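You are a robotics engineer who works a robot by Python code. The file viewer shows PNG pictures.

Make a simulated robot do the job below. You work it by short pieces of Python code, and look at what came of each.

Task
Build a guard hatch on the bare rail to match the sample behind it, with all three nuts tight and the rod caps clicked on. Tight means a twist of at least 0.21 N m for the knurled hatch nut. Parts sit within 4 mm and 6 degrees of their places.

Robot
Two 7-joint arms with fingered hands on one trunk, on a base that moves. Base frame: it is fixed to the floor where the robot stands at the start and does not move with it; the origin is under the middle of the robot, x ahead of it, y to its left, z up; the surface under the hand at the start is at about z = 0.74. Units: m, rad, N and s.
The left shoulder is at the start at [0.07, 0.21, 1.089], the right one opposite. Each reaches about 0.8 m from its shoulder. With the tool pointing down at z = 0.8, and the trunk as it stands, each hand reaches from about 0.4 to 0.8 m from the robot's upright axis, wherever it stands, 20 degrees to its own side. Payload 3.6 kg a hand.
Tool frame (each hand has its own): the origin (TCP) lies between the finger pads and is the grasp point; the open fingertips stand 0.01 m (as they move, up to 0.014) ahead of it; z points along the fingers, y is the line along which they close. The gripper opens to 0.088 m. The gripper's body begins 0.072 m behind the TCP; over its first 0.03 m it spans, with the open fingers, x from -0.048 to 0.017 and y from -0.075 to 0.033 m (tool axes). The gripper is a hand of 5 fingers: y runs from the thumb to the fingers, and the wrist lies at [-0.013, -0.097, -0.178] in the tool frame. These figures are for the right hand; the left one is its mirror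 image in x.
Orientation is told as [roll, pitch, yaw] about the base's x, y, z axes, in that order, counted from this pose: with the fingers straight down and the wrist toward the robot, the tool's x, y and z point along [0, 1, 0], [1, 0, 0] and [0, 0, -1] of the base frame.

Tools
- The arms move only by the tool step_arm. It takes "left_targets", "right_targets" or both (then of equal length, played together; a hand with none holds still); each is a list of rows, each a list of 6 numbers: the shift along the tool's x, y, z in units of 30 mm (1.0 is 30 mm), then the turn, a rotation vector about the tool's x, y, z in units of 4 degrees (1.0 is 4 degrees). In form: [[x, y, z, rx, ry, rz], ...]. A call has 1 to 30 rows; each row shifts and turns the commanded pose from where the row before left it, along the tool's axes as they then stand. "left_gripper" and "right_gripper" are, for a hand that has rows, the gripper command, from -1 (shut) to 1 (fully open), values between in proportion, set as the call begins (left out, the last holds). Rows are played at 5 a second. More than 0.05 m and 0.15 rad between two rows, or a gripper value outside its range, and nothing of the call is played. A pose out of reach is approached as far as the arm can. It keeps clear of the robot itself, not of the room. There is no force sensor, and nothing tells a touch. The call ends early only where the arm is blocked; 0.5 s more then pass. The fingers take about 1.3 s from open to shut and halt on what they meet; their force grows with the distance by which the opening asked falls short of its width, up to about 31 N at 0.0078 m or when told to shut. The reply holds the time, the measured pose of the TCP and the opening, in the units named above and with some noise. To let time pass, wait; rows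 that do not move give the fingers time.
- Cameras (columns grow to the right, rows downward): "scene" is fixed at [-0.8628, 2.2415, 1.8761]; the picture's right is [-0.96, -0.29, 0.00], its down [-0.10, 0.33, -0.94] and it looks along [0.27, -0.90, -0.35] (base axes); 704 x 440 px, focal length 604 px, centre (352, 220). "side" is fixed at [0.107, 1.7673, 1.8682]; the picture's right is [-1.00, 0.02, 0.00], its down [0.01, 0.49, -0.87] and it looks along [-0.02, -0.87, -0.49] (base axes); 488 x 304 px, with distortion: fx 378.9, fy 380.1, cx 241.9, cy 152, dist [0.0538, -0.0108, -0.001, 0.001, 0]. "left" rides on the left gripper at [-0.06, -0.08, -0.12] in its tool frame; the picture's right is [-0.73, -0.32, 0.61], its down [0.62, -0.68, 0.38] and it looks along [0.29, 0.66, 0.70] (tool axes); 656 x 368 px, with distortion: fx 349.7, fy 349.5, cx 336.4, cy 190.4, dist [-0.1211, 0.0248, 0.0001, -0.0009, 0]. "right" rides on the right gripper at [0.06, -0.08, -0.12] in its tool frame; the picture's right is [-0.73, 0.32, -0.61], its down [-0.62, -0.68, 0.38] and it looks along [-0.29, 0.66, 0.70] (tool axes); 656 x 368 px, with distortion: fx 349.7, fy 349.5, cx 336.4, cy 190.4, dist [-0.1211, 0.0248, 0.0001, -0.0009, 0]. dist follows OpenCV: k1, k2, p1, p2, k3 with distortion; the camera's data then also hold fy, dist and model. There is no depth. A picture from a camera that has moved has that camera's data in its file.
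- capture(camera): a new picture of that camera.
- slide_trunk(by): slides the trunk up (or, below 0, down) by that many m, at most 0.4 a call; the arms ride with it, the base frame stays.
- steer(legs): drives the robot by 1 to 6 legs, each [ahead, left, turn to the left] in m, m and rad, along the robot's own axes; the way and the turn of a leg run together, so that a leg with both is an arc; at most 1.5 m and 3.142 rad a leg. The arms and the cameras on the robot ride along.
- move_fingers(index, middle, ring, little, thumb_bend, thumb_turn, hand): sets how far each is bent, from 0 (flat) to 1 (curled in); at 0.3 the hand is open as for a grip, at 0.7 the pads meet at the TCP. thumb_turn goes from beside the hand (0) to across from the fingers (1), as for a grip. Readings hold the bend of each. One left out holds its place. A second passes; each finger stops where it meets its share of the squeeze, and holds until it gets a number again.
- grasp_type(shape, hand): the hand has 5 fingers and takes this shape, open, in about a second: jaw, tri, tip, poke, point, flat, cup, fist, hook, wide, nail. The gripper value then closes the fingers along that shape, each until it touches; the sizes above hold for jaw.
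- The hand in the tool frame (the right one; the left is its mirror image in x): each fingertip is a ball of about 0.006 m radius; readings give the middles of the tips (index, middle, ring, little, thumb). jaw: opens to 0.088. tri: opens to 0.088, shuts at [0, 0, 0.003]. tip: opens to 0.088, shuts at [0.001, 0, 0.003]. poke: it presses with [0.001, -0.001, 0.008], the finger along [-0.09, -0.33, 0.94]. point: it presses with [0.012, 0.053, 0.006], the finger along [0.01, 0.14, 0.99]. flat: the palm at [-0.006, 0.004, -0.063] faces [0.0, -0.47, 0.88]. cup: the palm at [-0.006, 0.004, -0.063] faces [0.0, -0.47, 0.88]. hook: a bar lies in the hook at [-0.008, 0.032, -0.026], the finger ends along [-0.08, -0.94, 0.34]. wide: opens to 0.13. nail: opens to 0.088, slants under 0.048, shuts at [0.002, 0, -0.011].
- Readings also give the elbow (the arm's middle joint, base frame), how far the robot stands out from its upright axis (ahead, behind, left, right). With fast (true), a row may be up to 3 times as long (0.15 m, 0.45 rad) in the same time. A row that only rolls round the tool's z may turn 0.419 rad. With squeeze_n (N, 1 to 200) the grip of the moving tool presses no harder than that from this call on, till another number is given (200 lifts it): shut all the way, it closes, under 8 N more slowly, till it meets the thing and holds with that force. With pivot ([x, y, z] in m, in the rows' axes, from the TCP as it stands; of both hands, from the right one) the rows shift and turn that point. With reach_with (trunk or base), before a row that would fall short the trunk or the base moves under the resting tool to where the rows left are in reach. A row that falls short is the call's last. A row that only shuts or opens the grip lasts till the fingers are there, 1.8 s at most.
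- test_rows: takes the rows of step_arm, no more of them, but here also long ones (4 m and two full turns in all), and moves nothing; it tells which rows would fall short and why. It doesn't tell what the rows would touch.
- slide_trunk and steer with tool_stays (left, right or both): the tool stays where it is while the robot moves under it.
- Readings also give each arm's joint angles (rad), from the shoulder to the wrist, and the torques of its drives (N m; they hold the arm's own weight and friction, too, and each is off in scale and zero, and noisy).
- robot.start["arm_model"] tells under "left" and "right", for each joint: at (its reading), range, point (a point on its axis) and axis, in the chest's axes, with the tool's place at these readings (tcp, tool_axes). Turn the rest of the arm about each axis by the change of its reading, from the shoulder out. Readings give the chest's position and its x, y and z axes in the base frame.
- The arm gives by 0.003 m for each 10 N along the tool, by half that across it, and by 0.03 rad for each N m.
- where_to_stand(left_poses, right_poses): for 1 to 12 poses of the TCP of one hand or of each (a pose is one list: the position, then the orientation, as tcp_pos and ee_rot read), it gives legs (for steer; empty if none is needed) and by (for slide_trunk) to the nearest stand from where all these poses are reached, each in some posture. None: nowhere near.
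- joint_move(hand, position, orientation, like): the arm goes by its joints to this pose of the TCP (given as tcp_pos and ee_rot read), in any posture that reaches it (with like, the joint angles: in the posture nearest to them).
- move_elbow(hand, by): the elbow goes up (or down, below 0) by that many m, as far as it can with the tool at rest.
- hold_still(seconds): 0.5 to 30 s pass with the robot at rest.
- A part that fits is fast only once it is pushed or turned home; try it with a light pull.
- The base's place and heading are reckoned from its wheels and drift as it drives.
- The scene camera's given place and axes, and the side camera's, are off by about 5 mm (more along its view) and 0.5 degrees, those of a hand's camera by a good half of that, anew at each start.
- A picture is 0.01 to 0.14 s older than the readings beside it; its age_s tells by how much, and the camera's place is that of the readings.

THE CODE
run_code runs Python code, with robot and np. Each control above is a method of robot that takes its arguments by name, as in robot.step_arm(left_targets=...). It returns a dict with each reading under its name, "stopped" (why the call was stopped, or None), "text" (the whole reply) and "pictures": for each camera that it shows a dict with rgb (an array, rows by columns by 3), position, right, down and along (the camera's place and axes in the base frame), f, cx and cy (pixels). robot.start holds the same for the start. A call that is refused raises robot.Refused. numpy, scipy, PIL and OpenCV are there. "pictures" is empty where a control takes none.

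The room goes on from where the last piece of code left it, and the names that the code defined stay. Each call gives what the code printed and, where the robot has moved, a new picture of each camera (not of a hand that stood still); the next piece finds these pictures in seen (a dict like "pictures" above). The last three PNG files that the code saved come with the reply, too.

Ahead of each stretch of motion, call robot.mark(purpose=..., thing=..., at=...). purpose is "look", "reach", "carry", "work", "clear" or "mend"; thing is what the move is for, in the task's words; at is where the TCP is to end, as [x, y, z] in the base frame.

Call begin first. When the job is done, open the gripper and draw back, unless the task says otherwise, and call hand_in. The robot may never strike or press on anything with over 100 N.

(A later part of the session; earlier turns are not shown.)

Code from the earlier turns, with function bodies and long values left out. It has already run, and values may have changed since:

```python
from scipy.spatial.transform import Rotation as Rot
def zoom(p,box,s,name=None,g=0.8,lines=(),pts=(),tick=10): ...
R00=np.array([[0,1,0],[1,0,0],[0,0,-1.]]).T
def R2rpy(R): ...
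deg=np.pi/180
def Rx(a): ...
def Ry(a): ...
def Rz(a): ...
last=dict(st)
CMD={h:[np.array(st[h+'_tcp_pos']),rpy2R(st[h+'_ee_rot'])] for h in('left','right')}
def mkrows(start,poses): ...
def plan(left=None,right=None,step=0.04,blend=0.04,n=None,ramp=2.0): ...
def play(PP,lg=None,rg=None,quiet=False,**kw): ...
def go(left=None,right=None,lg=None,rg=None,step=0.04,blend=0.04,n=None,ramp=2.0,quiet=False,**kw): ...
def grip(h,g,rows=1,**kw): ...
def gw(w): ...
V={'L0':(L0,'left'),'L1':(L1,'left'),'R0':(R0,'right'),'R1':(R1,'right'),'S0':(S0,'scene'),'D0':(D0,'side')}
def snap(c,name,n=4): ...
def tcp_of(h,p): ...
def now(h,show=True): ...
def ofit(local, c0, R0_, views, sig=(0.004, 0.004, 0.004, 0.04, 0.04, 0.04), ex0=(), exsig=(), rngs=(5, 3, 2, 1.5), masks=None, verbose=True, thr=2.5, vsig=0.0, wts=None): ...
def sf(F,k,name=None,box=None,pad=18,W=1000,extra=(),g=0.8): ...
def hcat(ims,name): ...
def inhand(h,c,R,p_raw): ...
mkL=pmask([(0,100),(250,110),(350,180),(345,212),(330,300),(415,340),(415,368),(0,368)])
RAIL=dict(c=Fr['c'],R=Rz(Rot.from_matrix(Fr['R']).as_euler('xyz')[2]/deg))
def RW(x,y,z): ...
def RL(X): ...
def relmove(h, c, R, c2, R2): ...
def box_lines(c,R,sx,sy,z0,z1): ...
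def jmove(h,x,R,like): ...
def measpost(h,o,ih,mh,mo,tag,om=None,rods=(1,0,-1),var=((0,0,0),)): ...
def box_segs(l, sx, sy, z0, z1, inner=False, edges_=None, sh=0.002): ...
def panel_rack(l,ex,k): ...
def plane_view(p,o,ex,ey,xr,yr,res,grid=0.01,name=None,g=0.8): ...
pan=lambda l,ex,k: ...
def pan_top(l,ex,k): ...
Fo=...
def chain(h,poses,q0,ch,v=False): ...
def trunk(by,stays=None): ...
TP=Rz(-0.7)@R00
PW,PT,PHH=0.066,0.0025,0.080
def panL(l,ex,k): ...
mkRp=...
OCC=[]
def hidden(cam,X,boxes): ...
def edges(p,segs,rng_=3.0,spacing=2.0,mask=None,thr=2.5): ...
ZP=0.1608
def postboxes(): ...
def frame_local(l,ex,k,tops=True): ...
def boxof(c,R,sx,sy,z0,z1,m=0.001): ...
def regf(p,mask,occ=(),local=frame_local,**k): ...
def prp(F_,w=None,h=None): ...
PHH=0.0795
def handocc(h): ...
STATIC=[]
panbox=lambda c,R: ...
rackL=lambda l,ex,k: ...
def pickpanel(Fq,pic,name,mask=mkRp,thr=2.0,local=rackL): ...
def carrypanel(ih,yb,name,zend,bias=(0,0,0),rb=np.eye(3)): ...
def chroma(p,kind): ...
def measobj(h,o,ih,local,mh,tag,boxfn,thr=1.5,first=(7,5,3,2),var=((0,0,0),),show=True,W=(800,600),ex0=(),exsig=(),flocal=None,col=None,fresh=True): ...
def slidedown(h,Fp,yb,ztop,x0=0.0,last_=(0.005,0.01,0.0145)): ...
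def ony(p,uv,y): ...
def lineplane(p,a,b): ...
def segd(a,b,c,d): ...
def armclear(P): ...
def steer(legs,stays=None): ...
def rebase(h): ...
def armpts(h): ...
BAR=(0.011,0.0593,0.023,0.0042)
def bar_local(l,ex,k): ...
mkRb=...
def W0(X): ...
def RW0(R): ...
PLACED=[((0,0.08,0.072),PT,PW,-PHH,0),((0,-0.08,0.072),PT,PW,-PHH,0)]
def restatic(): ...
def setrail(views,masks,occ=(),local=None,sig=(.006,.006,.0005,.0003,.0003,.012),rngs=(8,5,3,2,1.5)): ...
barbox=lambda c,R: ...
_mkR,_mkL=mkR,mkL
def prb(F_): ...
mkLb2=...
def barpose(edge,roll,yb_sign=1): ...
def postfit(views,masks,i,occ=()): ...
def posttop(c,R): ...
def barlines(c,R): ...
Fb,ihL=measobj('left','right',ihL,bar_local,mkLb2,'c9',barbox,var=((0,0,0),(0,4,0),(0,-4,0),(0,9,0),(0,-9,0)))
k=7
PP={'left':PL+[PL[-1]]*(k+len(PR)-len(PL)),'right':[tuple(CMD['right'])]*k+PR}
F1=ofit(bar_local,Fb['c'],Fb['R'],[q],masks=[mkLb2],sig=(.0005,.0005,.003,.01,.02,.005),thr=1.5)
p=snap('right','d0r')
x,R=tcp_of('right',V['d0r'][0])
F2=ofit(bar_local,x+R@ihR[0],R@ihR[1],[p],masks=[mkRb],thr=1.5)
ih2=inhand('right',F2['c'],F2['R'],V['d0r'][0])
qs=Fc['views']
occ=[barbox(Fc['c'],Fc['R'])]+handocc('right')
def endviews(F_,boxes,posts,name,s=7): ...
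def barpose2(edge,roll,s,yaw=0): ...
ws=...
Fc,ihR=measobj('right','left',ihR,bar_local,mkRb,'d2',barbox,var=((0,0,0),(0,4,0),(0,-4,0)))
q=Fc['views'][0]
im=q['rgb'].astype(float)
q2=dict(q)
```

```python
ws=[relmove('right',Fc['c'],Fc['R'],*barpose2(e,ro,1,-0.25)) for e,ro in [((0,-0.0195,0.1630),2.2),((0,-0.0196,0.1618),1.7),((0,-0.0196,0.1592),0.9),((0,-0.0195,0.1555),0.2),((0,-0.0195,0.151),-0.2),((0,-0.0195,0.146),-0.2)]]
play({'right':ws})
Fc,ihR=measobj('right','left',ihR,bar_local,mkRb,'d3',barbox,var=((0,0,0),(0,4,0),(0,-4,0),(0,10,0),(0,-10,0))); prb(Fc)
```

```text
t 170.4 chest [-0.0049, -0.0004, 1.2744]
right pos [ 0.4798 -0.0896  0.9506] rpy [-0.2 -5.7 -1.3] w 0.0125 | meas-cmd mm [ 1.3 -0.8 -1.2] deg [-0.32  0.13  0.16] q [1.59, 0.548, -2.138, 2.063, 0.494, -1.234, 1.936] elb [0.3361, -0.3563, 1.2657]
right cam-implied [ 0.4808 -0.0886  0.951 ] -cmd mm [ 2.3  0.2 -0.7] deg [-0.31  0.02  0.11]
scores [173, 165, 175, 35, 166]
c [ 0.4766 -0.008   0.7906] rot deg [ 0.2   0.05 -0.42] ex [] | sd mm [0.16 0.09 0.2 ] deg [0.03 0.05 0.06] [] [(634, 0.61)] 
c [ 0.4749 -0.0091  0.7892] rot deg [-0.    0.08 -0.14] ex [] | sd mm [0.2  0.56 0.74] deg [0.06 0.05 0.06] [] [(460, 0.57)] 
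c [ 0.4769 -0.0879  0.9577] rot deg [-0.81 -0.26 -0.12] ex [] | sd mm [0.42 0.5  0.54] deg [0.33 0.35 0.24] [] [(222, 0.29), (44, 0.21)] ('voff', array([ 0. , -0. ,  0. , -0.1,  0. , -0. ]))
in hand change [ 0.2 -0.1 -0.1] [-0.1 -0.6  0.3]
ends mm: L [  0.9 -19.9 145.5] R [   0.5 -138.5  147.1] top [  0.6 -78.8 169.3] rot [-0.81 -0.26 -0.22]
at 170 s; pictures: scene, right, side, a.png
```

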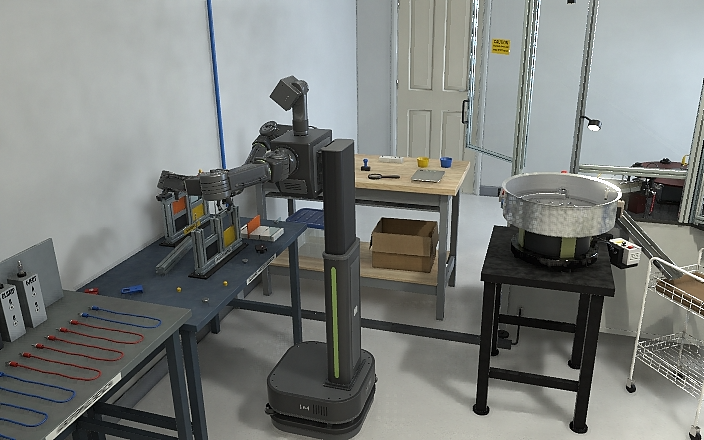

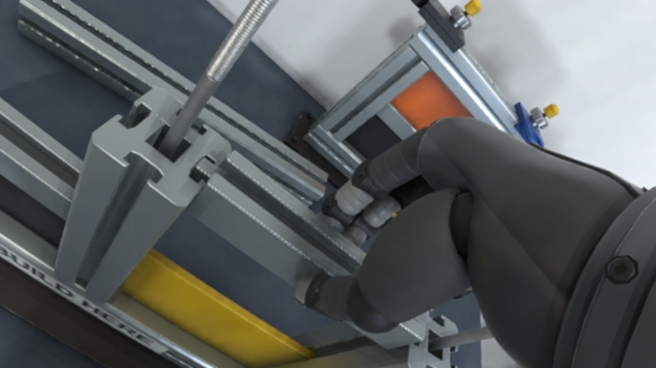

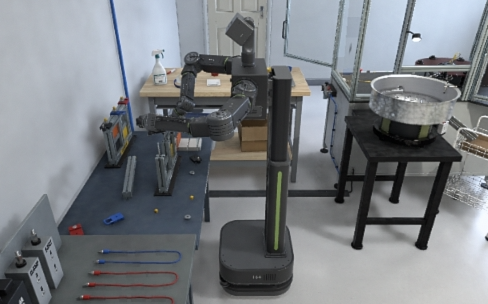

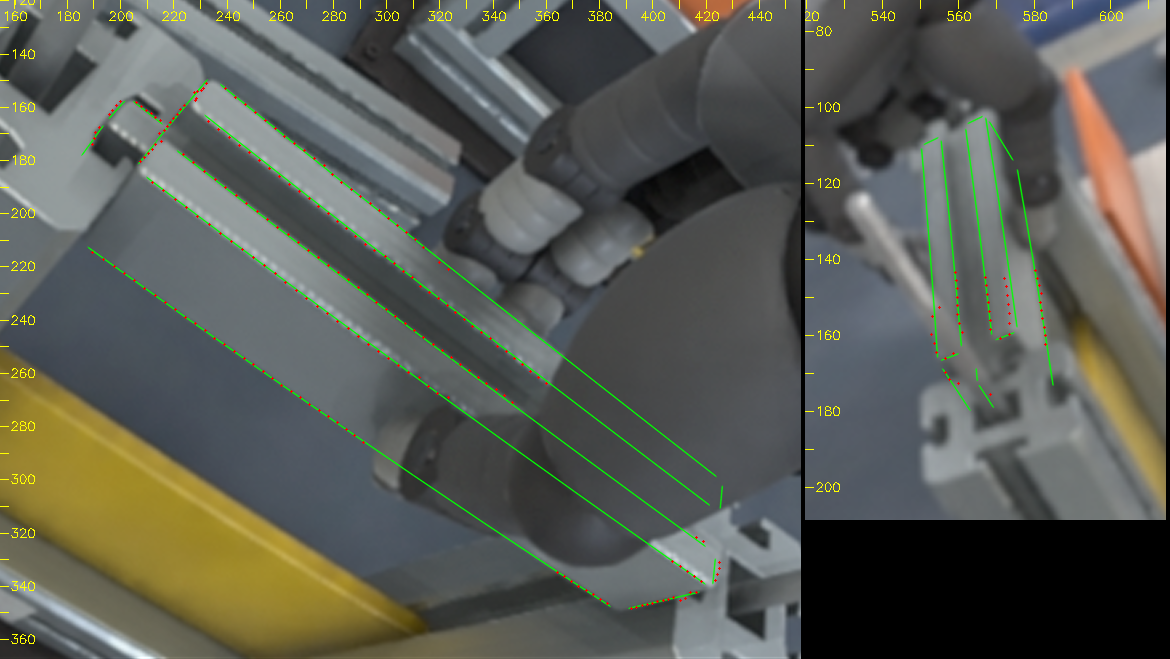

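```python
x,R=CMD['right']; dz=0.0893-RL(Fc['c'])[2]; R=Rx(0.6)@R; x=x+[-0.0006,0,0]
PP=plan(right=[(x+[0,0,dz+0.009],R)],step=0.015,ramp=1.5); PP['right']+=[(x+[0,0,dz+d],R) for d in(0.005,0.002,0)]
r=robot.test_rows(right_targets=mkrows(CMD['right'],PP['right'])); print(len(PP['right']),r['text'][:80])
assert r['text'].startswith('every')
tq0=np.array(last['right_joint torques'])
play(PP); print(tq0,last['right_joint torques'])
Fc,ihR=measobj('right',None,ihR,bar_local,mkRb,'d4',barbox,var=((0,0,0),(0,4,0),(0,-4,0),(0,9,0),(0,-9,0))); prb(Fc)
```

```text
10 every row is in reach
right fingertips at the last pose, as now bent (base frame
t 172.5 chest [-0.0053, 0.0005, 1.272]
right pos [ 0.4803 -0.0902  0.8706] rpy [ 0.8 -5.7 -1.3] w 0.0125 | meas-cmd mm [ 2.4 -1.4 -1.2] deg [0.05 0.05 0.2 ] q [1.422, 0.485, -2.206, 1.894, 0.318, -1.148, 2.039] elb [0.3391, -0.3376, 1.2157]
[ 8.51 -0.41  6.89  0.25 -0.68 -0.16  0.12] [8.69, 0.7, 5.66, 0.81, -0.28, -0.17, -0.01]
right cam-implied [ 0.4801 -0.0887  0.8713] -cmd mm [ 2.2  0.1 -0.5] deg [0.02 0.09 0.19]
scores [169, 168, 180, 171, 181]
c [ 0.4759 -0.0085  0.7896] rot deg [0.01 0.03 0.  ] ex [] | sd mm [0.22 0.11 0.13] deg [0.05 0.06 0.09] [] [(259, 0.51)] 
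c [ 0.4767 -0.0884  0.8786] rot deg [ 0.51 -0.2  -0.27] ex [] | sd mm [0.57 0.57 0.61] deg [0.46 0.36 0.33] [] [(203, 0.28)] ('voff', array([-0., -0., -0.]))
in hand change [-0.2  0.3  0.3] [-0.1  0.2 -0.2]
ends mm: L [  0.9 -19.8  67.7] R [   0.2 -138.4   66.6] top [  0.5 -79.3  90.1] rot [ 0.51 -0.2  -0.37]
at 173 s; pictures: scene, right, side, a.png
```

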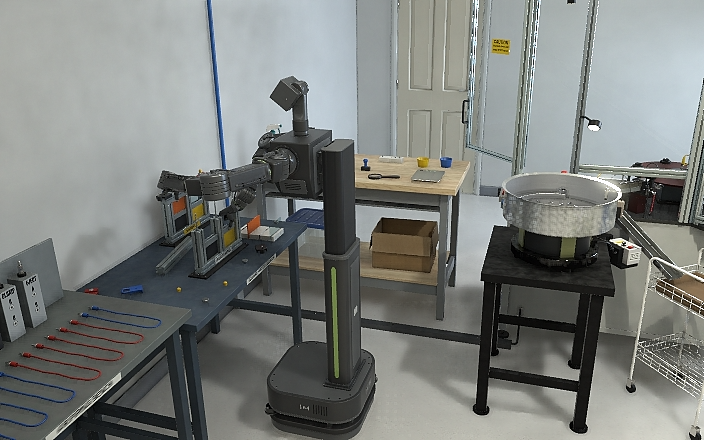

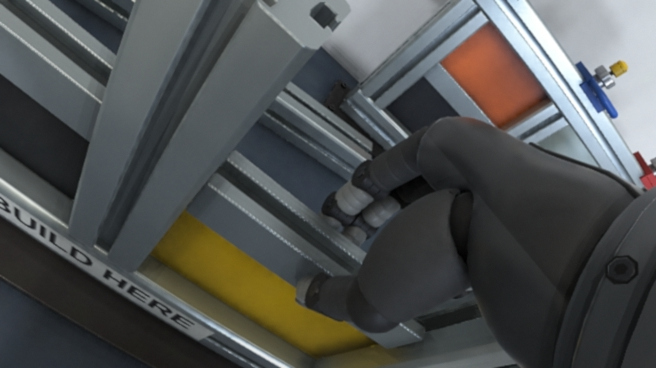

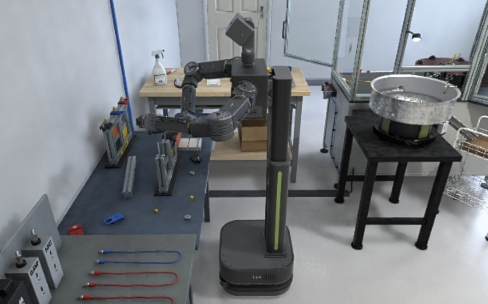

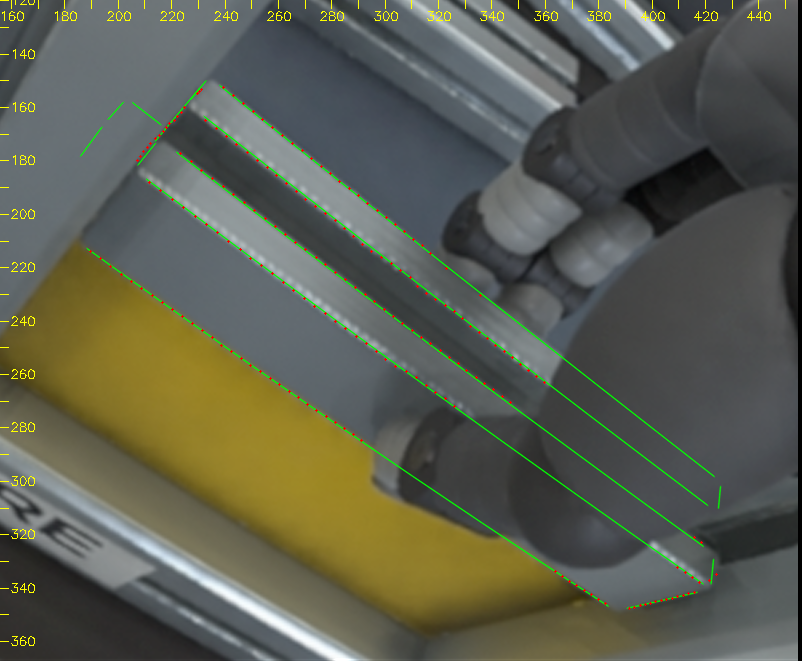

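```python
print(Fo['c'],R2rpy(TP)/deg)
PLACED.append(((0,-0.08,0.090),0.011,0.0593,-0.023,0)); restatic(); mkR=_mkR
TP0=TP.copy(); TP=RW0(TP0)
Fo1=dict(c=W0(Fo['c']),R=RW0(Fo['R'])); print(Fo1['c'])
x,R=CMD['right']
pre=Fo1['c']+[0,0,0.022]
robot.mark(purpose='clear',thing='right cross bar',at=(x+[0,0,0.19]).tolist())
grip('right',gw(0.038))
PP=plan(right=[(x+[0,0,0.195],R),((0.47,-0.25,1.06),TP),((pre[0],pre[1],0.95),TP),(pre,TP)],step=0.042,blend=0.05,ramp=2.5)
r=robot.test_rows(right_targets=mkrows(CMD['right'],PP['right'])); print(len(PP['right']),r['text'][:80]); assert r['text'].startswith('every')
robot.mark(purpose='reach',thing='orange panel',at=(Fo1['c']+[0,0,-0.013]).tolist())
play(PP); now('right')
p=snap('right','R17')
Fq=ofit(rackL,Fo1['c'],Fo1['R'],[chroma(p,'orange')],masks=[mkRp],sig=(.003,.003,.0005,.003,.01,.02),thr=2.0); Fq['views']=[p]; sf(Fq,0,'a.png')
```

```text
[ 0.4624 -0.3376  0.8245] [ 0.   0.  -0.7]
[ 0.4668 -0.3388  0.8245]
t 174.3 chest [-0.0053, 0.0004, 1.2719]
right pos [ 0.4801 -0.0906  0.8705] rpy [ 0.8 -5.7 -1.4] w 0.0378 | meas-cmd mm [ 2.2 -1.8 -1.3] deg [0.05 0.05 0.08] q [1.422, 0.487, -2.206, 1.895, 0.319, -1.148, 2.037] elb [0.334, -0.3372, 1.2151]
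17 every row is in reach
right fingertips at the last pose, as now bent (base frame
t 178.6 chest [-0.0047, -0.0022, 1.2718]
right pos [ 0.4681 -0.3396  0.8434] rpy [0.1 0.  0.2] w 0.0378 | meas-cmd mm [ 1.3 -0.8 -3.1] deg [0.11 0.   0.14] q [1.3, 1.162, -2.084, 1.789, 0.326, -0.562, 1.487] elb [0.1959, -0.4859, 1.2195]
right cam-implied [ 0.4678 -0.3387  0.8455] -cmd mm [ 1.   0.1 -0.9] deg [0.13 0.06 0.21]
c [ 0.4649 -0.3376  0.8248] rot deg [-0.02  0.13 -1.28] ex [] | sd mm [0.24 0.16 0.48] deg [0.16 0.48 0.24] [] [(75, 0.16)]
at 179 s; pictures: scene, right, side, a.png
```

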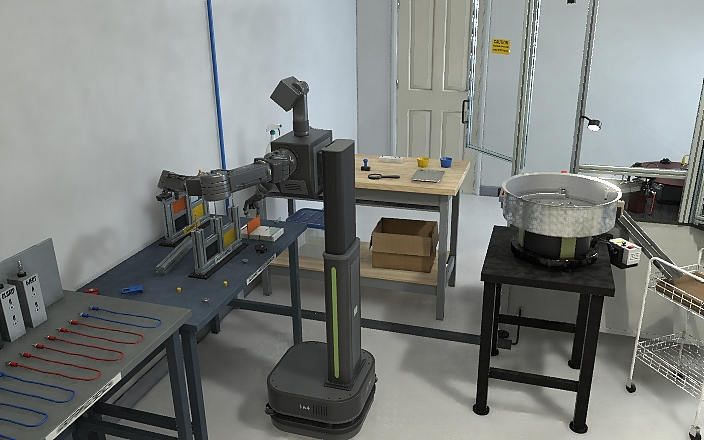

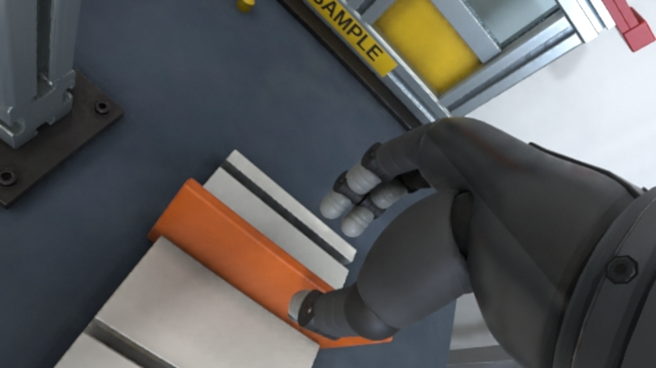

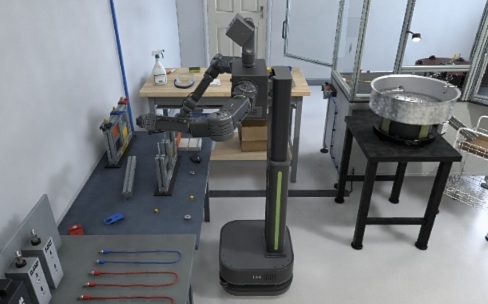

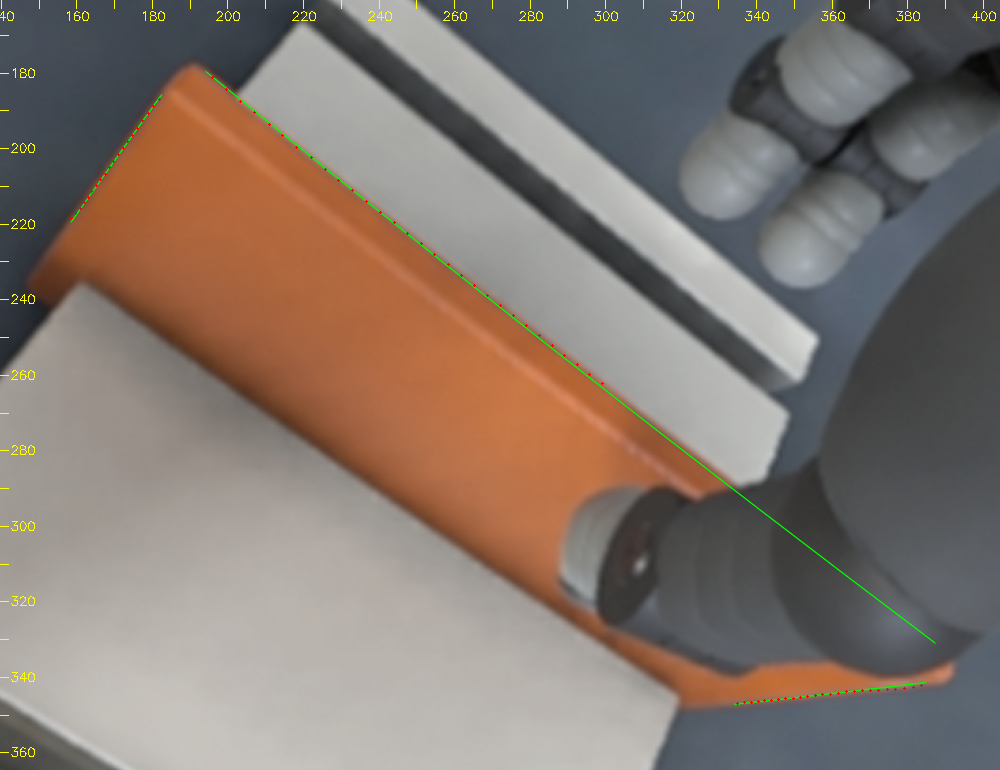

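```python
TP=Rz(-0.4)@R00
ihP=pickpanel(Fq,chroma(p,'orange'),'orange panel'); print(np.round(ihP[0]*1e3,1),np.round(Rot.from_matrix(R00@ihP[1]).as_euler('xyz')/deg,2))
carrypanel(ihP,0.08,'orange panel',0.15)
Fp,ihP=measobj('right','left',ihP,panL,mkRp,'o1',panbox,col='orange',var=((0,0,0),(0,3,0),(0,-3,0),(3,0,0),(-3,0,0))); prp(Fp)
```

```text
c [ 0.4648 -0.3376  0.825 ] rot deg [-0.01  0.09 -1.26] ex [] | sd mm [0.24 0.16 0.48] deg [0.16 0.48 0.24] [] [(75, 0.17)] 
right cam-implied [ 0.4667 -0.3391  0.811 ] -cmd mm [ 1.9 -1.4 -2. ] deg [0.11 0.22 0.36]
t 181.0 chest [-0.0045, -0.0022, 1.2718]
right pos [ 0.4668 -0.3374  0.8101] rpy [ 0.1  0.1 -0.2] w 0.0026 | meas-cmd mm [ 2.   0.3 -2.8] deg [0.25 0.11 0.38] q [1.178, 1.103, -2.032, 1.698, 0.22, -0.539, 1.585] elb [0.2037, -0.4753, 1.1964]
[[0.0084, 0.0047, 0.0031], [-0.0085, 0.0061, 0.0032], [-0.0212, -0.0055, -0.0493], [-0.03, -0.0057, -0.0532], [0.0002, -0.0079, 0.0022]]
c [ 0.4659 -0.3398  0.8255] rot deg [-0.06  1.34 -1.14] ex [] | sd mm [0.41 0.14 0.81] deg [0.23 0.53 0.39] [] [(87, 0.1)] 
[ -0.8  -1.2 -14.7] [-0.04  1.17 -0.88]
[0.4752 0.073  1.0252] [-0.1024 -1.3901  0.6288]
23 every row is in reach
right fingertips at the last pose, as now bent (base frame): [[0.48, 0.08, 1.0
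t 186.8 chest [-0.005, 0.0002, 1.2722]
right pos [0.4752 0.0708 1.0225] rpy [-0.1 -1.1  0.7] w 0.0016 | meas-cmd mm [ 0.  -2.2 -2.7] deg [0.04 0.3  0.06] q [1.866, 0.026, -2.093, 1.803, 1.044, -1.176, 1.967] elb [0.3604, -0.1959, 1.3448]
right cam-implied [0.4761 0.0714 1.023 ] -cmd mm [ 0.9 -1.6 -2.2] deg [-0.08  0.2   0.2 ]
scores [175, 175, 175, 175, 175]
c [ 0.4767 -0.0088  0.7894] rot deg [ 0.05  0.07 -0.13] ex [] | sd mm [0.16 0.13 0.46] deg [0.04 0.04 0.07] [] [(450, 0.31)] 
c [ 0.4744 -0.0093  0.7896] rot deg [ 0.01  0.04 -0.05] ex [] | sd mm [0.24 0.67 1.06] deg [0.06 0.05 0.06] [] [(341, 0.46)] 
c [0.4745 0.0696 1.0376] rot deg [0.06 2.33 0.18] ex [] | sd mm [0.41 0.44 0.51] deg [0.18 0.11 0.13] [] [(175, 0.06), (101, 0.13)] ('voff', array([-0.1, -0. ,  0. ,  0.1,  0.1, -0. ]))
in hand change [-1.1  0.9 -0.9] [2.4 0.3 0. ]
corners mm: BL [ -4.9 144.7 169.7] BR [ -4.7  12.8 169.6] top [ -1.5  78.7 249.1] rot [0.06 2.33 0.08]
at 187 s; pictures: scene, right, side, b.png, a.png
```

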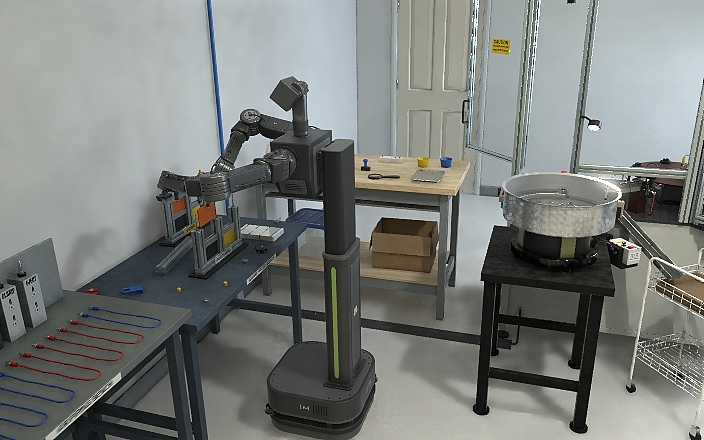

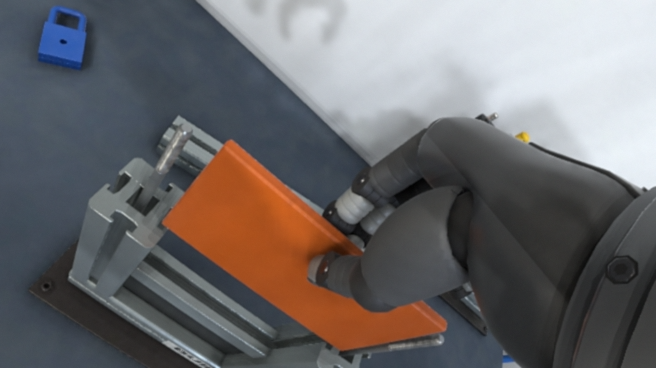

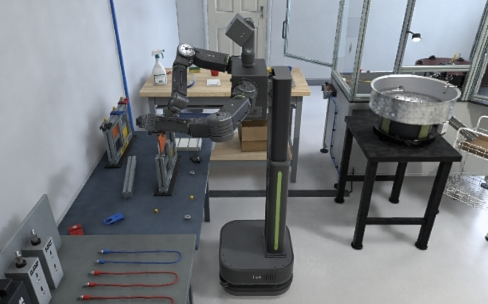

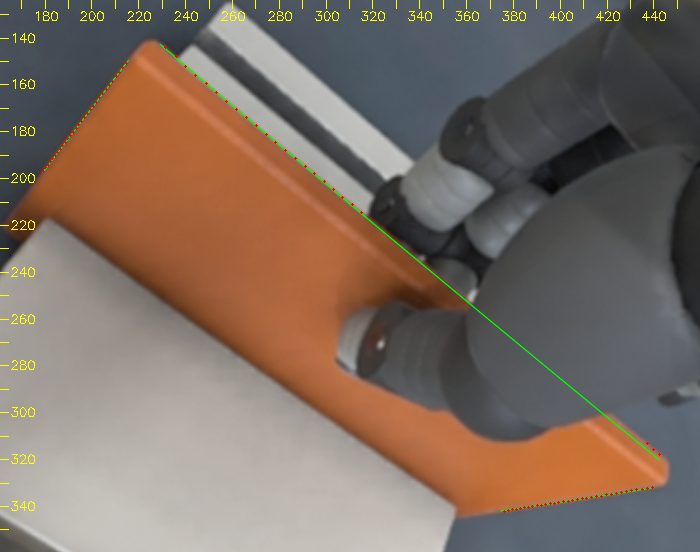

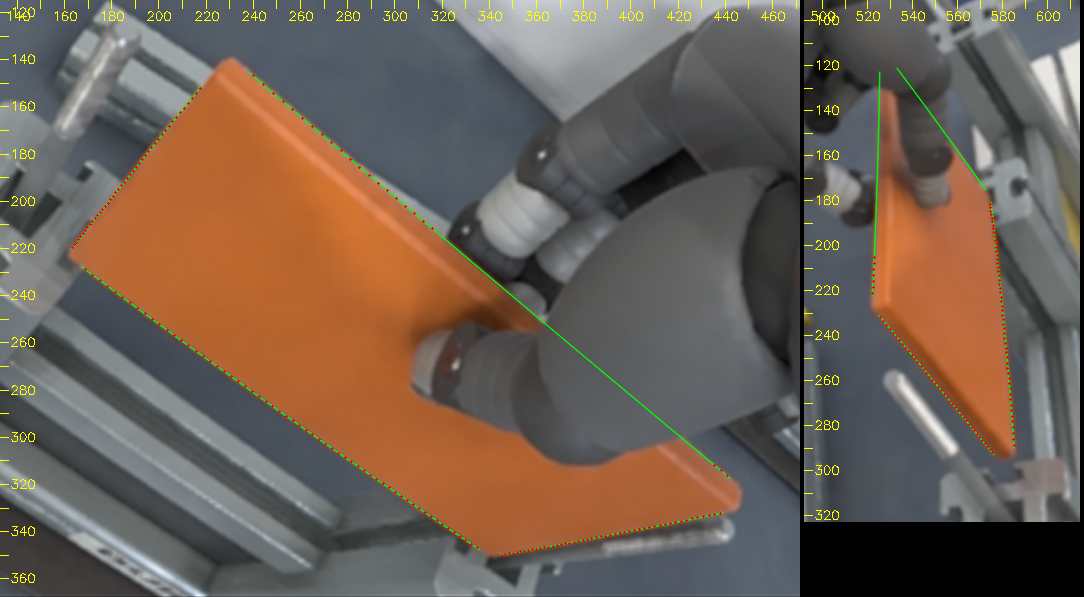

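```python
t=relmove('right',Fp['c'],Fp['R'],RW(0,0.0799,ZP+PHH+0.003),RAIL['R']@Ry(-0.2))
go(right=[t],n=3)
Fp,ihP=measobj('right','left',ihP,panL,mkRp,'o2',panbox,col='orange'); prp(Fp)
```

```text
t 188.0 chest [-0.005, 0.0003, 1.2722]
right pos [0.4776 0.0726 1.0174] rpy [-0.3 -4.1  0.7] w 0.0016 | meas-cmd mm [ 0.3 -1.6 -2. ] deg [-0.1  -0.15  0.18] q [1.854, 0.009, -2.11, 1.812, 0.976, -1.199, 2.021] elb [0.3583, -0.1905, 1.3434]
right cam-implied [0.4788 0.073  1.0183] -cmd mm [ 1.5 -1.3 -1.1] deg [-0.09 -0.1   0.26]
scores [175]
c [ 0.4771 -0.0092  0.7907] rot deg [ 0.05  0.05 -0.07] ex [] | sd mm [0.16 0.13 0.49] deg [0.04 0.04 0.08] [] [(482, 0.35)] 
c [ 0.4743 -0.0092  0.7898] rot deg [ 0.01  0.04 -0.02] ex [] | sd mm [0.25 0.67 1.09] deg [0.06 0.05 0.07] [] [(324, 0.48)] 
c [0.476  0.0712 1.0318] rot deg [ 0.13 -0.36  0.25] ex [] | sd mm [0.41 0.44 0.51] deg [0.17 0.11 0.13] [] [(175, 0.06), (98, 0.12)] ('voff', array([ 0. ,  0.1, -0.1, -0. , -0.1,  0.1]))
in hand change [-0.1  0.  -0.1] [ 0.1  0.1 -0.1]
corners mm: BL [  0.3 146.5 164. ] BR [  0.7  14.5 163.7] top [ -0.   80.3 243.3] rot [ 0.13 -0.36  0.16]
at 188 s; pictures: scene, right, side, a.png
```

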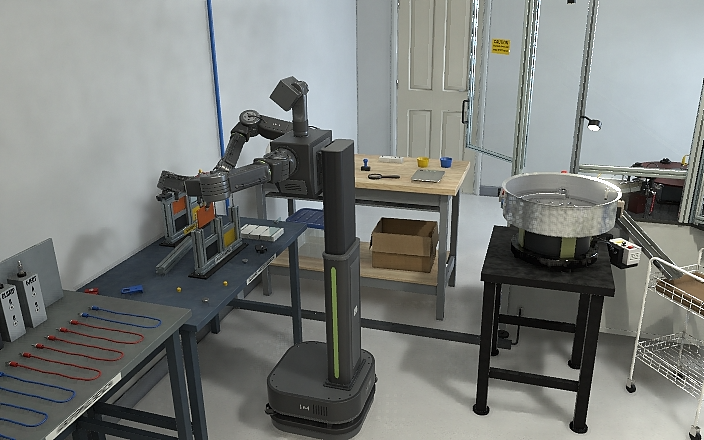

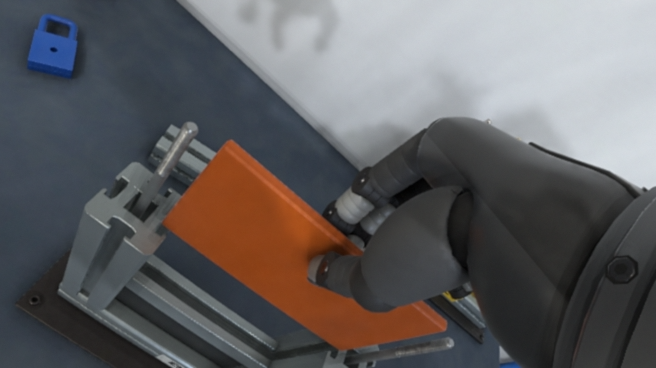

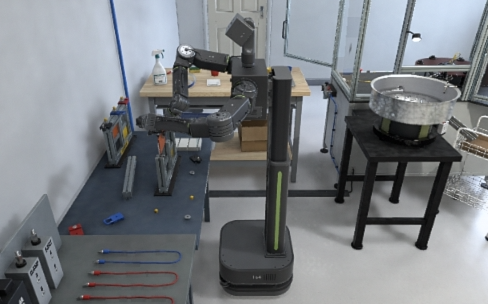

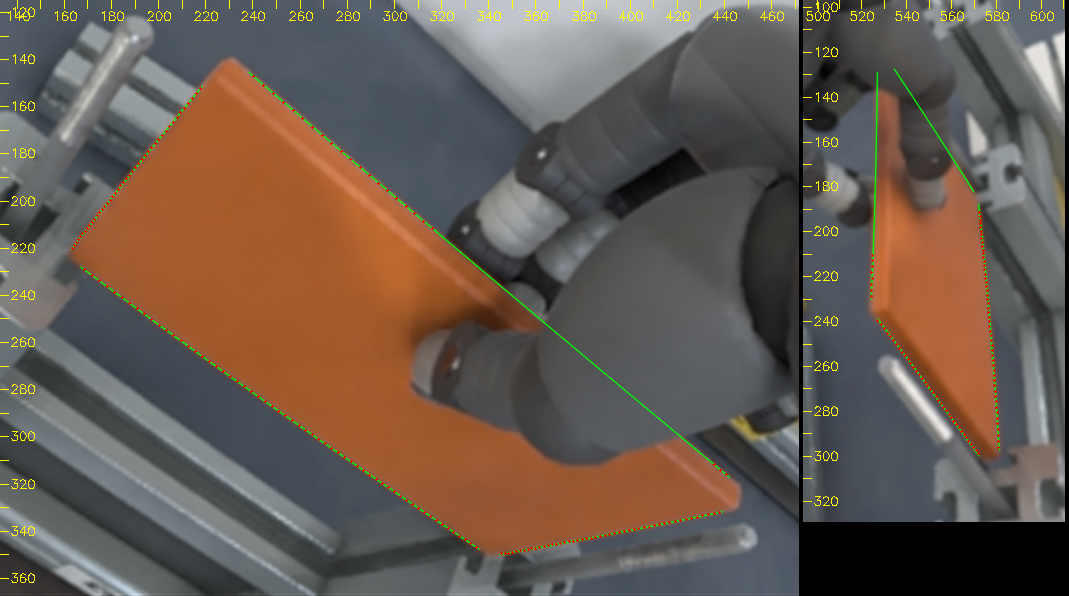

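```python
x,R=CMD['right']; d=np.array([-0.0003,-0.0007,0])
play({'right':[(x+d+[0,0,-z],R) for z in(0.001,0.005,0.010,0.017)]})
Fp,ihP=measobj('right','left',ihP,panL,mkRp,'o3',panbox,col='orange',var=((0,0,0),(0,5,0),(0,-5,0))); prp(Fp)
```

```text
t 189.4 chest [-0.0045, 0.0009, 1.2743]
right pos [0.4782 0.0712 1.0015] rpy [-0.4 -4.   0.7] w 0.0002 | meas-cmd mm [ 1.2 -2.3 -0.9] deg [-0.22 -0.03  0.17] q [1.826, -0.012, -2.149, 1.792, 0.942, -1.18, 2.056] elb [0.3594, -0.185, 1.3364]
right cam-implied [0.4773 0.0728 1.001 ] -cmd mm [ 0.3 -0.8 -1.4] deg [ 0.04 -0.16  0.11]
scores [166, 165, 166]
c [ 0.4758 -0.0089  0.7898] rot deg [ 0.07  0.01 -0.14] ex [] | sd mm [0.15 0.13 0.43] deg [0.04 0.04 0.08] [] [(544, 0.34)] 
c [ 0.4745 -0.0089  0.79  ] rot deg [ 0.    0.06 -0.02] ex [] | sd mm [0.26 0.67 1.05] deg [0.06 0.05 0.08] [] [(307, 0.53)] 
c [0.4757 0.0714 1.015 ] rot deg [ 0.53 -0.43  0.64] ex [] | sd mm [0.41 0.45 0.52] deg [0.19 0.12 0.14] [] [(171, 0.06), (89, 0.13)] ('voff', array([ 0.1,  0.2, -0.1, -0.1, -0.2,  0.2]))
in hand change [ 0.7 -0.1  0.3] [-0.   0.3 -0.4]
corners mm: BL [ -0.3 147.2 147.7] BR [  0.9  15.3 146.5] top [ -0.3  80.5 226.6] rot [ 0.53 -0.43  0.54]
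at 189 s; pictures: scene, right, side, a.png
```

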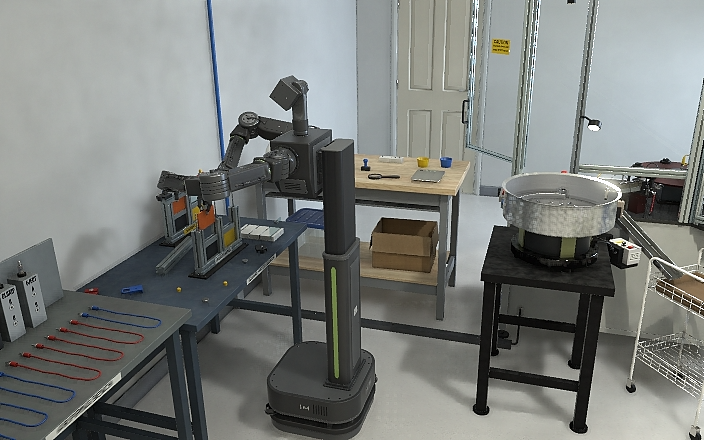

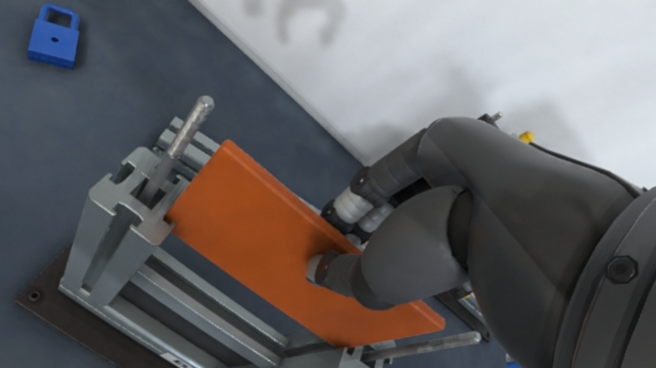

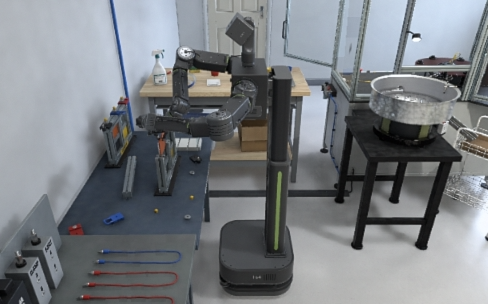

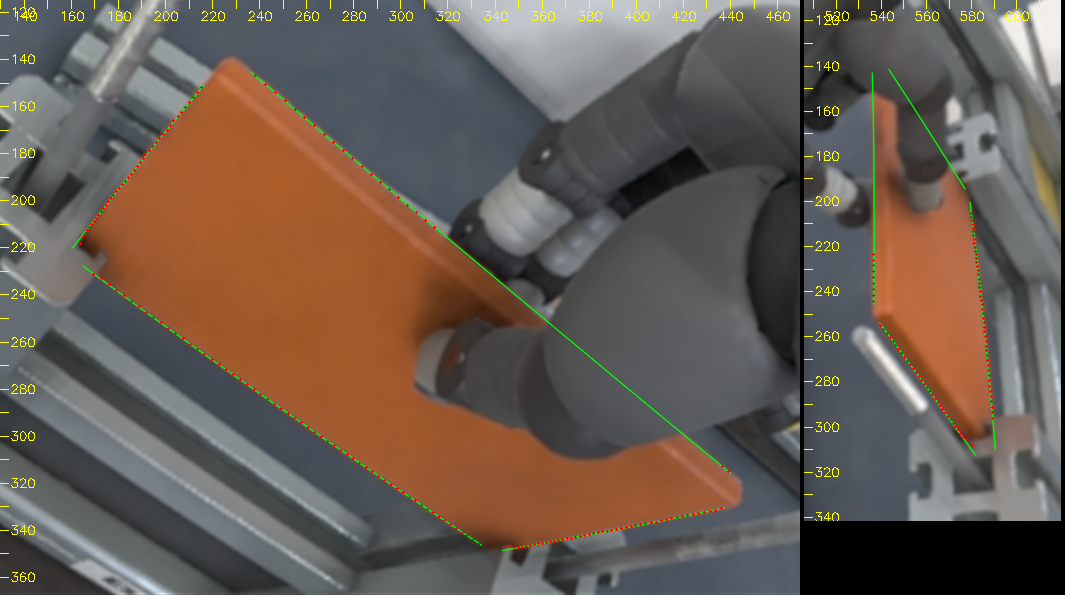

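```python
slidedown('right',Fp,0.0798,0.1655)
Fp,ihP=measobj('right','left',ihP,panL,mkRp,'o4',panbox,col='orange',var=((0,0,0),(0,5,0),(0,-5,0))); prp(Fp)
```

```text
t 191.0 chest [-0.0044, 0.0016, 1.2722]
right pos [0.4778 0.0729 0.9383] rpy [-0.5 -3.4  0.4] w 0.0012 | meas-cmd mm [ 0.6  0.2 -2. ] deg [0.2  0.11 0.36] q [1.613, -0.007, -2.143, 1.693, 0.784, -1.216, 2.039] elb [0.3672, -0.1887, 1.2705]
[7.86, 0.58, 4.65, -0.36, 0.0, -0.08, -0.01]
right cam-implied [0.4781 0.0727 0.9388] -cmd mm [ 0.8 -0.  -1.5] deg [0.33 0.1  0.34]
scores [49, 46, 74]
c [ 0.4766 -0.0092  0.7895] rot deg [ 0.1   0.07 -0.23] ex [] | sd mm [0.14 0.09 0.17] deg [0.03 0.04 0.06] [] [(626, 0.38)] 
c [ 0.4746 -0.009   0.7899] rot deg [0.01 0.05 0.02] ex [] | sd mm [0.34 0.67 1.07] deg [0.06 0.05 0.09] [] [(227, 0.52)] 
c [0.4756 0.0786 0.9524] rot deg [ 0.39 -1.46  0.03] ex [] | sd mm [0.96 2.29 1.41] deg [0.74 0.37 0.66] [] [(85, 0.26), (15, 0.06)] ('voff', array([ 0.1,  0. ,  0.1, -0.1, -0. , -0. ]))
in hand change [6.7 0.1 0.5] [-1.7  0.1  0.4]
corners mm: BL [  1.7 154.2  84.9] BR [ 1.5 22.2 84. ] top [ -0.4  87.7 163.9] rot [ 0.39 -1.46 -0.06]
at 191 s; pictures: scene, right, side, a.png
```

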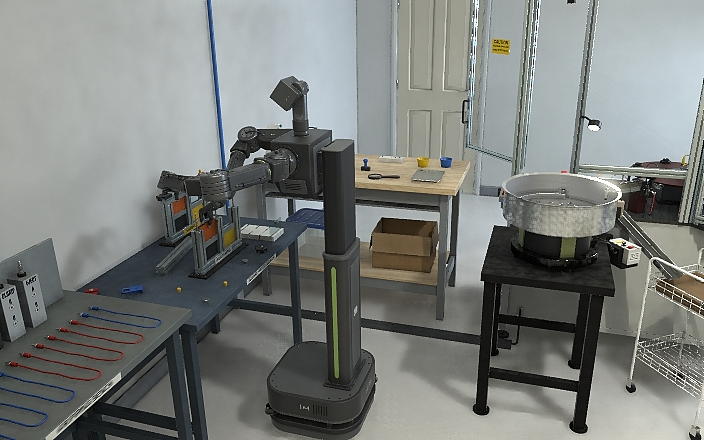

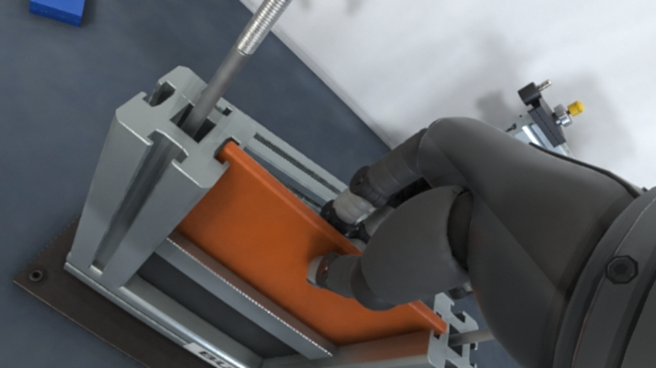

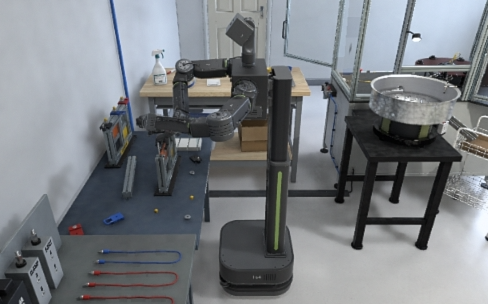

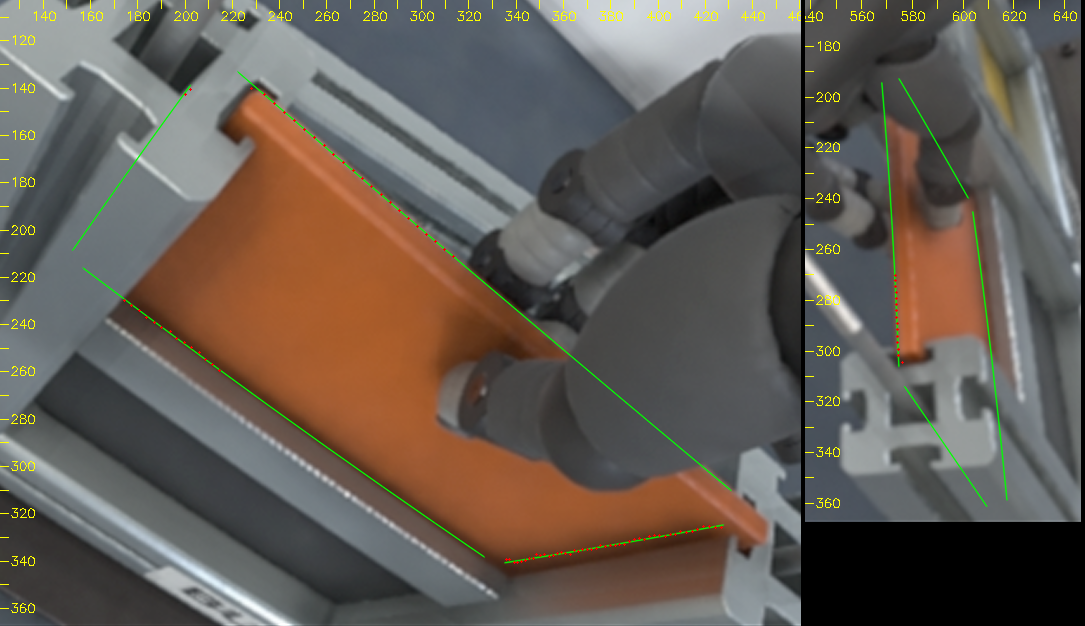

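```python
PLACED.append(((0,0.08,0.1645),0.0025,0.066,-0.0795,0)); restatic()
x,R=CMD['right']
cC=W0([0.342,-0.336,0.8245]); print(cC)
pre=cC+[0,0,0.025]
PP=plan(right=[(x+[0,0,0.06],R),((0.405,0.03,1.02),R),((0.37,-0.22,1.0),TP),((pre[0],pre[1],0.92),TP),(pre,TP)],step=0.042,blend=0.05,ramp=2.5)
r=robot.test_rows(right_targets=mkrows(CMD['right'],PP['right'])); print(len(PP['right']),r['text'][:300])
for a in PP['right']: print(np.round(a[0],3))
q0=np.array(last['right_joint angles']) if 'right_joint angles' in last else None
print([k for k in last.keys()])
```

```text
[ 0.3464 -0.3389  0.8245]
18 right hand would fall short: row 10, 11 (row 10: joint 4 at its end (1 is at the shoulder); short by 0.008 m and 0.0 rad; another posture of the arm reaches the last pose; with reach_with the robot looks for a place from which the rows are in reach)
right fingertips at the last pose, as now bent (ba
[0.477 0.073 0.948]
[0.477 0.073 0.972]
[0.465 0.066 1.   ]
[0.435 0.048 1.012]
[0.411 0.022 1.017]
[ 0.399 -0.013  1.017]
[ 0.394 -0.051  1.013]
[ 0.388 -0.09   1.01 ]
[ 0.383 -0.129  1.007]
[ 0.377 -0.168  1.004]
[ 0.372 -0.206  0.998]
[ 0.366 -0.241  0.984]
[ 0.359 -0.274  0.964]
[ 0.353 -0.306  0.942]
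[ 0.348 -0.331  0.916]
[ 0.346 -0.339  0.881]
[ 0.346 -0.339  0.857]
[ 0.346 -0.339  0.85 ]
['stopped', 'text', 'time_s', 'left_tcp_pos', 'left_ee_rot', 'left_width', 'left_shape', 'left_bend', 'left_fingertips', 'left_joint angles', 'left_joint torques', 'left_elbow', 'right_tcp_pos', 'right_ee_rot', 'right_width', 'right_shape', 'right_bend', 'right_fingertips', 'right_joint angles', 'right_joint torques', 'right_elbow', 'trunk travel left (down, up)', 'robot x, y, heading', 'stands out', 'chest position', 'chest axes', 'pictures', 'arm_model', "left joints allow a turn about the tool's z of", "right joints allow a turn about the tool's z of"]
at 191 s; pictures: scene, side
```

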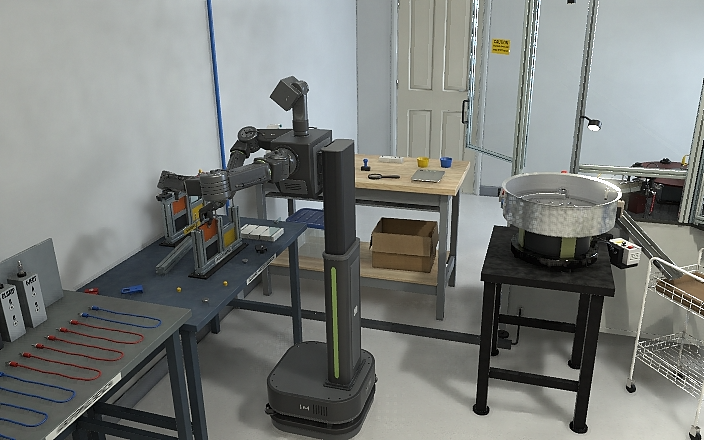

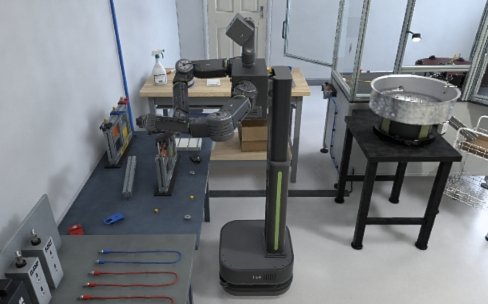

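```python
PP=plan(right=[(x+[0,0,0.06],R),((0.402,0.05,1.0),R),((0.39,-0.17,0.935),TP),((pre[0],pre[1],0.90),TP),(pre,TP)],step=0.042,blend=0.04,ramp=2.5)
r=robot.test_rows(right_targets=mkrows(CMD['right'],PP['right'])); print(len(PP['right']),r['text'][:200]); assert r['text'].startswith('every')
robot.mark(purpose='clear',thing='orange panel',at=(x+[0,0,0.06]).tolist())
grip('right',gw(0.036))
robot.mark(purpose='reach',thing='clear panel',at=(cC+[0,0,-0.013]).tolist())
play(PP); now('right')
p=snap('right','R18',n=8)
zoom(p,(130,130,430,368),3.5,'a.png',g=1.0)
zoom(p,(130,130,430,368),3.5,'b.png',g=1.0,lines=box_lines(cC,RAIL['R'],PT,PW,-PHH,0))
pl=snap('left','L14'); zoom(pl,(480,120,656,368),4,'c.png')
```

```text
17 every row is in reach
right fingertips at the last pose, as now bent (base frame): [[0.353, -0.334, 0.844], [0.353, -0.352, 0.844], [0.344, -0.362, 0.902], [0.344, -0.372, 0.907], [0.34, -0.342, 0.845
t 193.0 chest [-0.0045, 0.0014, 1.2739]
right pos [0.4776 0.071  0.9367] rpy [-1.  -3.5  0.4] w 0.0357 | meas-cmd mm [ 0.4 -1.7 -3.6] deg [-0.26 -0.    0.34] q [1.611, -0.012, -2.147, 1.691, 0.784, -1.223, 2.037] elb [0.3695, -0.1849, 1.2714]
t 197.6 chest [-0.0066, -0.0014, 1.2694]
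right pos [ 0.3466 -0.3414  0.8486] rpy [ 0.1  0.1 -0.1] w 0.0357 | meas-cmd mm [ 0.2 -2.5 -0.9] deg [0.06 0.11 0.34] q [1.227, 1.433, -2.178, 2.138, -0.037, -0.681, 1.674] elb [0.1143, -0.5089, 1.2346]
right cam-implied [ 0.3471 -0.3413  0.8486] -cmd mm [ 0.7 -2.4 -0.9] deg [-0.03  0.05  0.42]
at 198 s; pictures: scene, right, side, a.png, b.png, c.png
```

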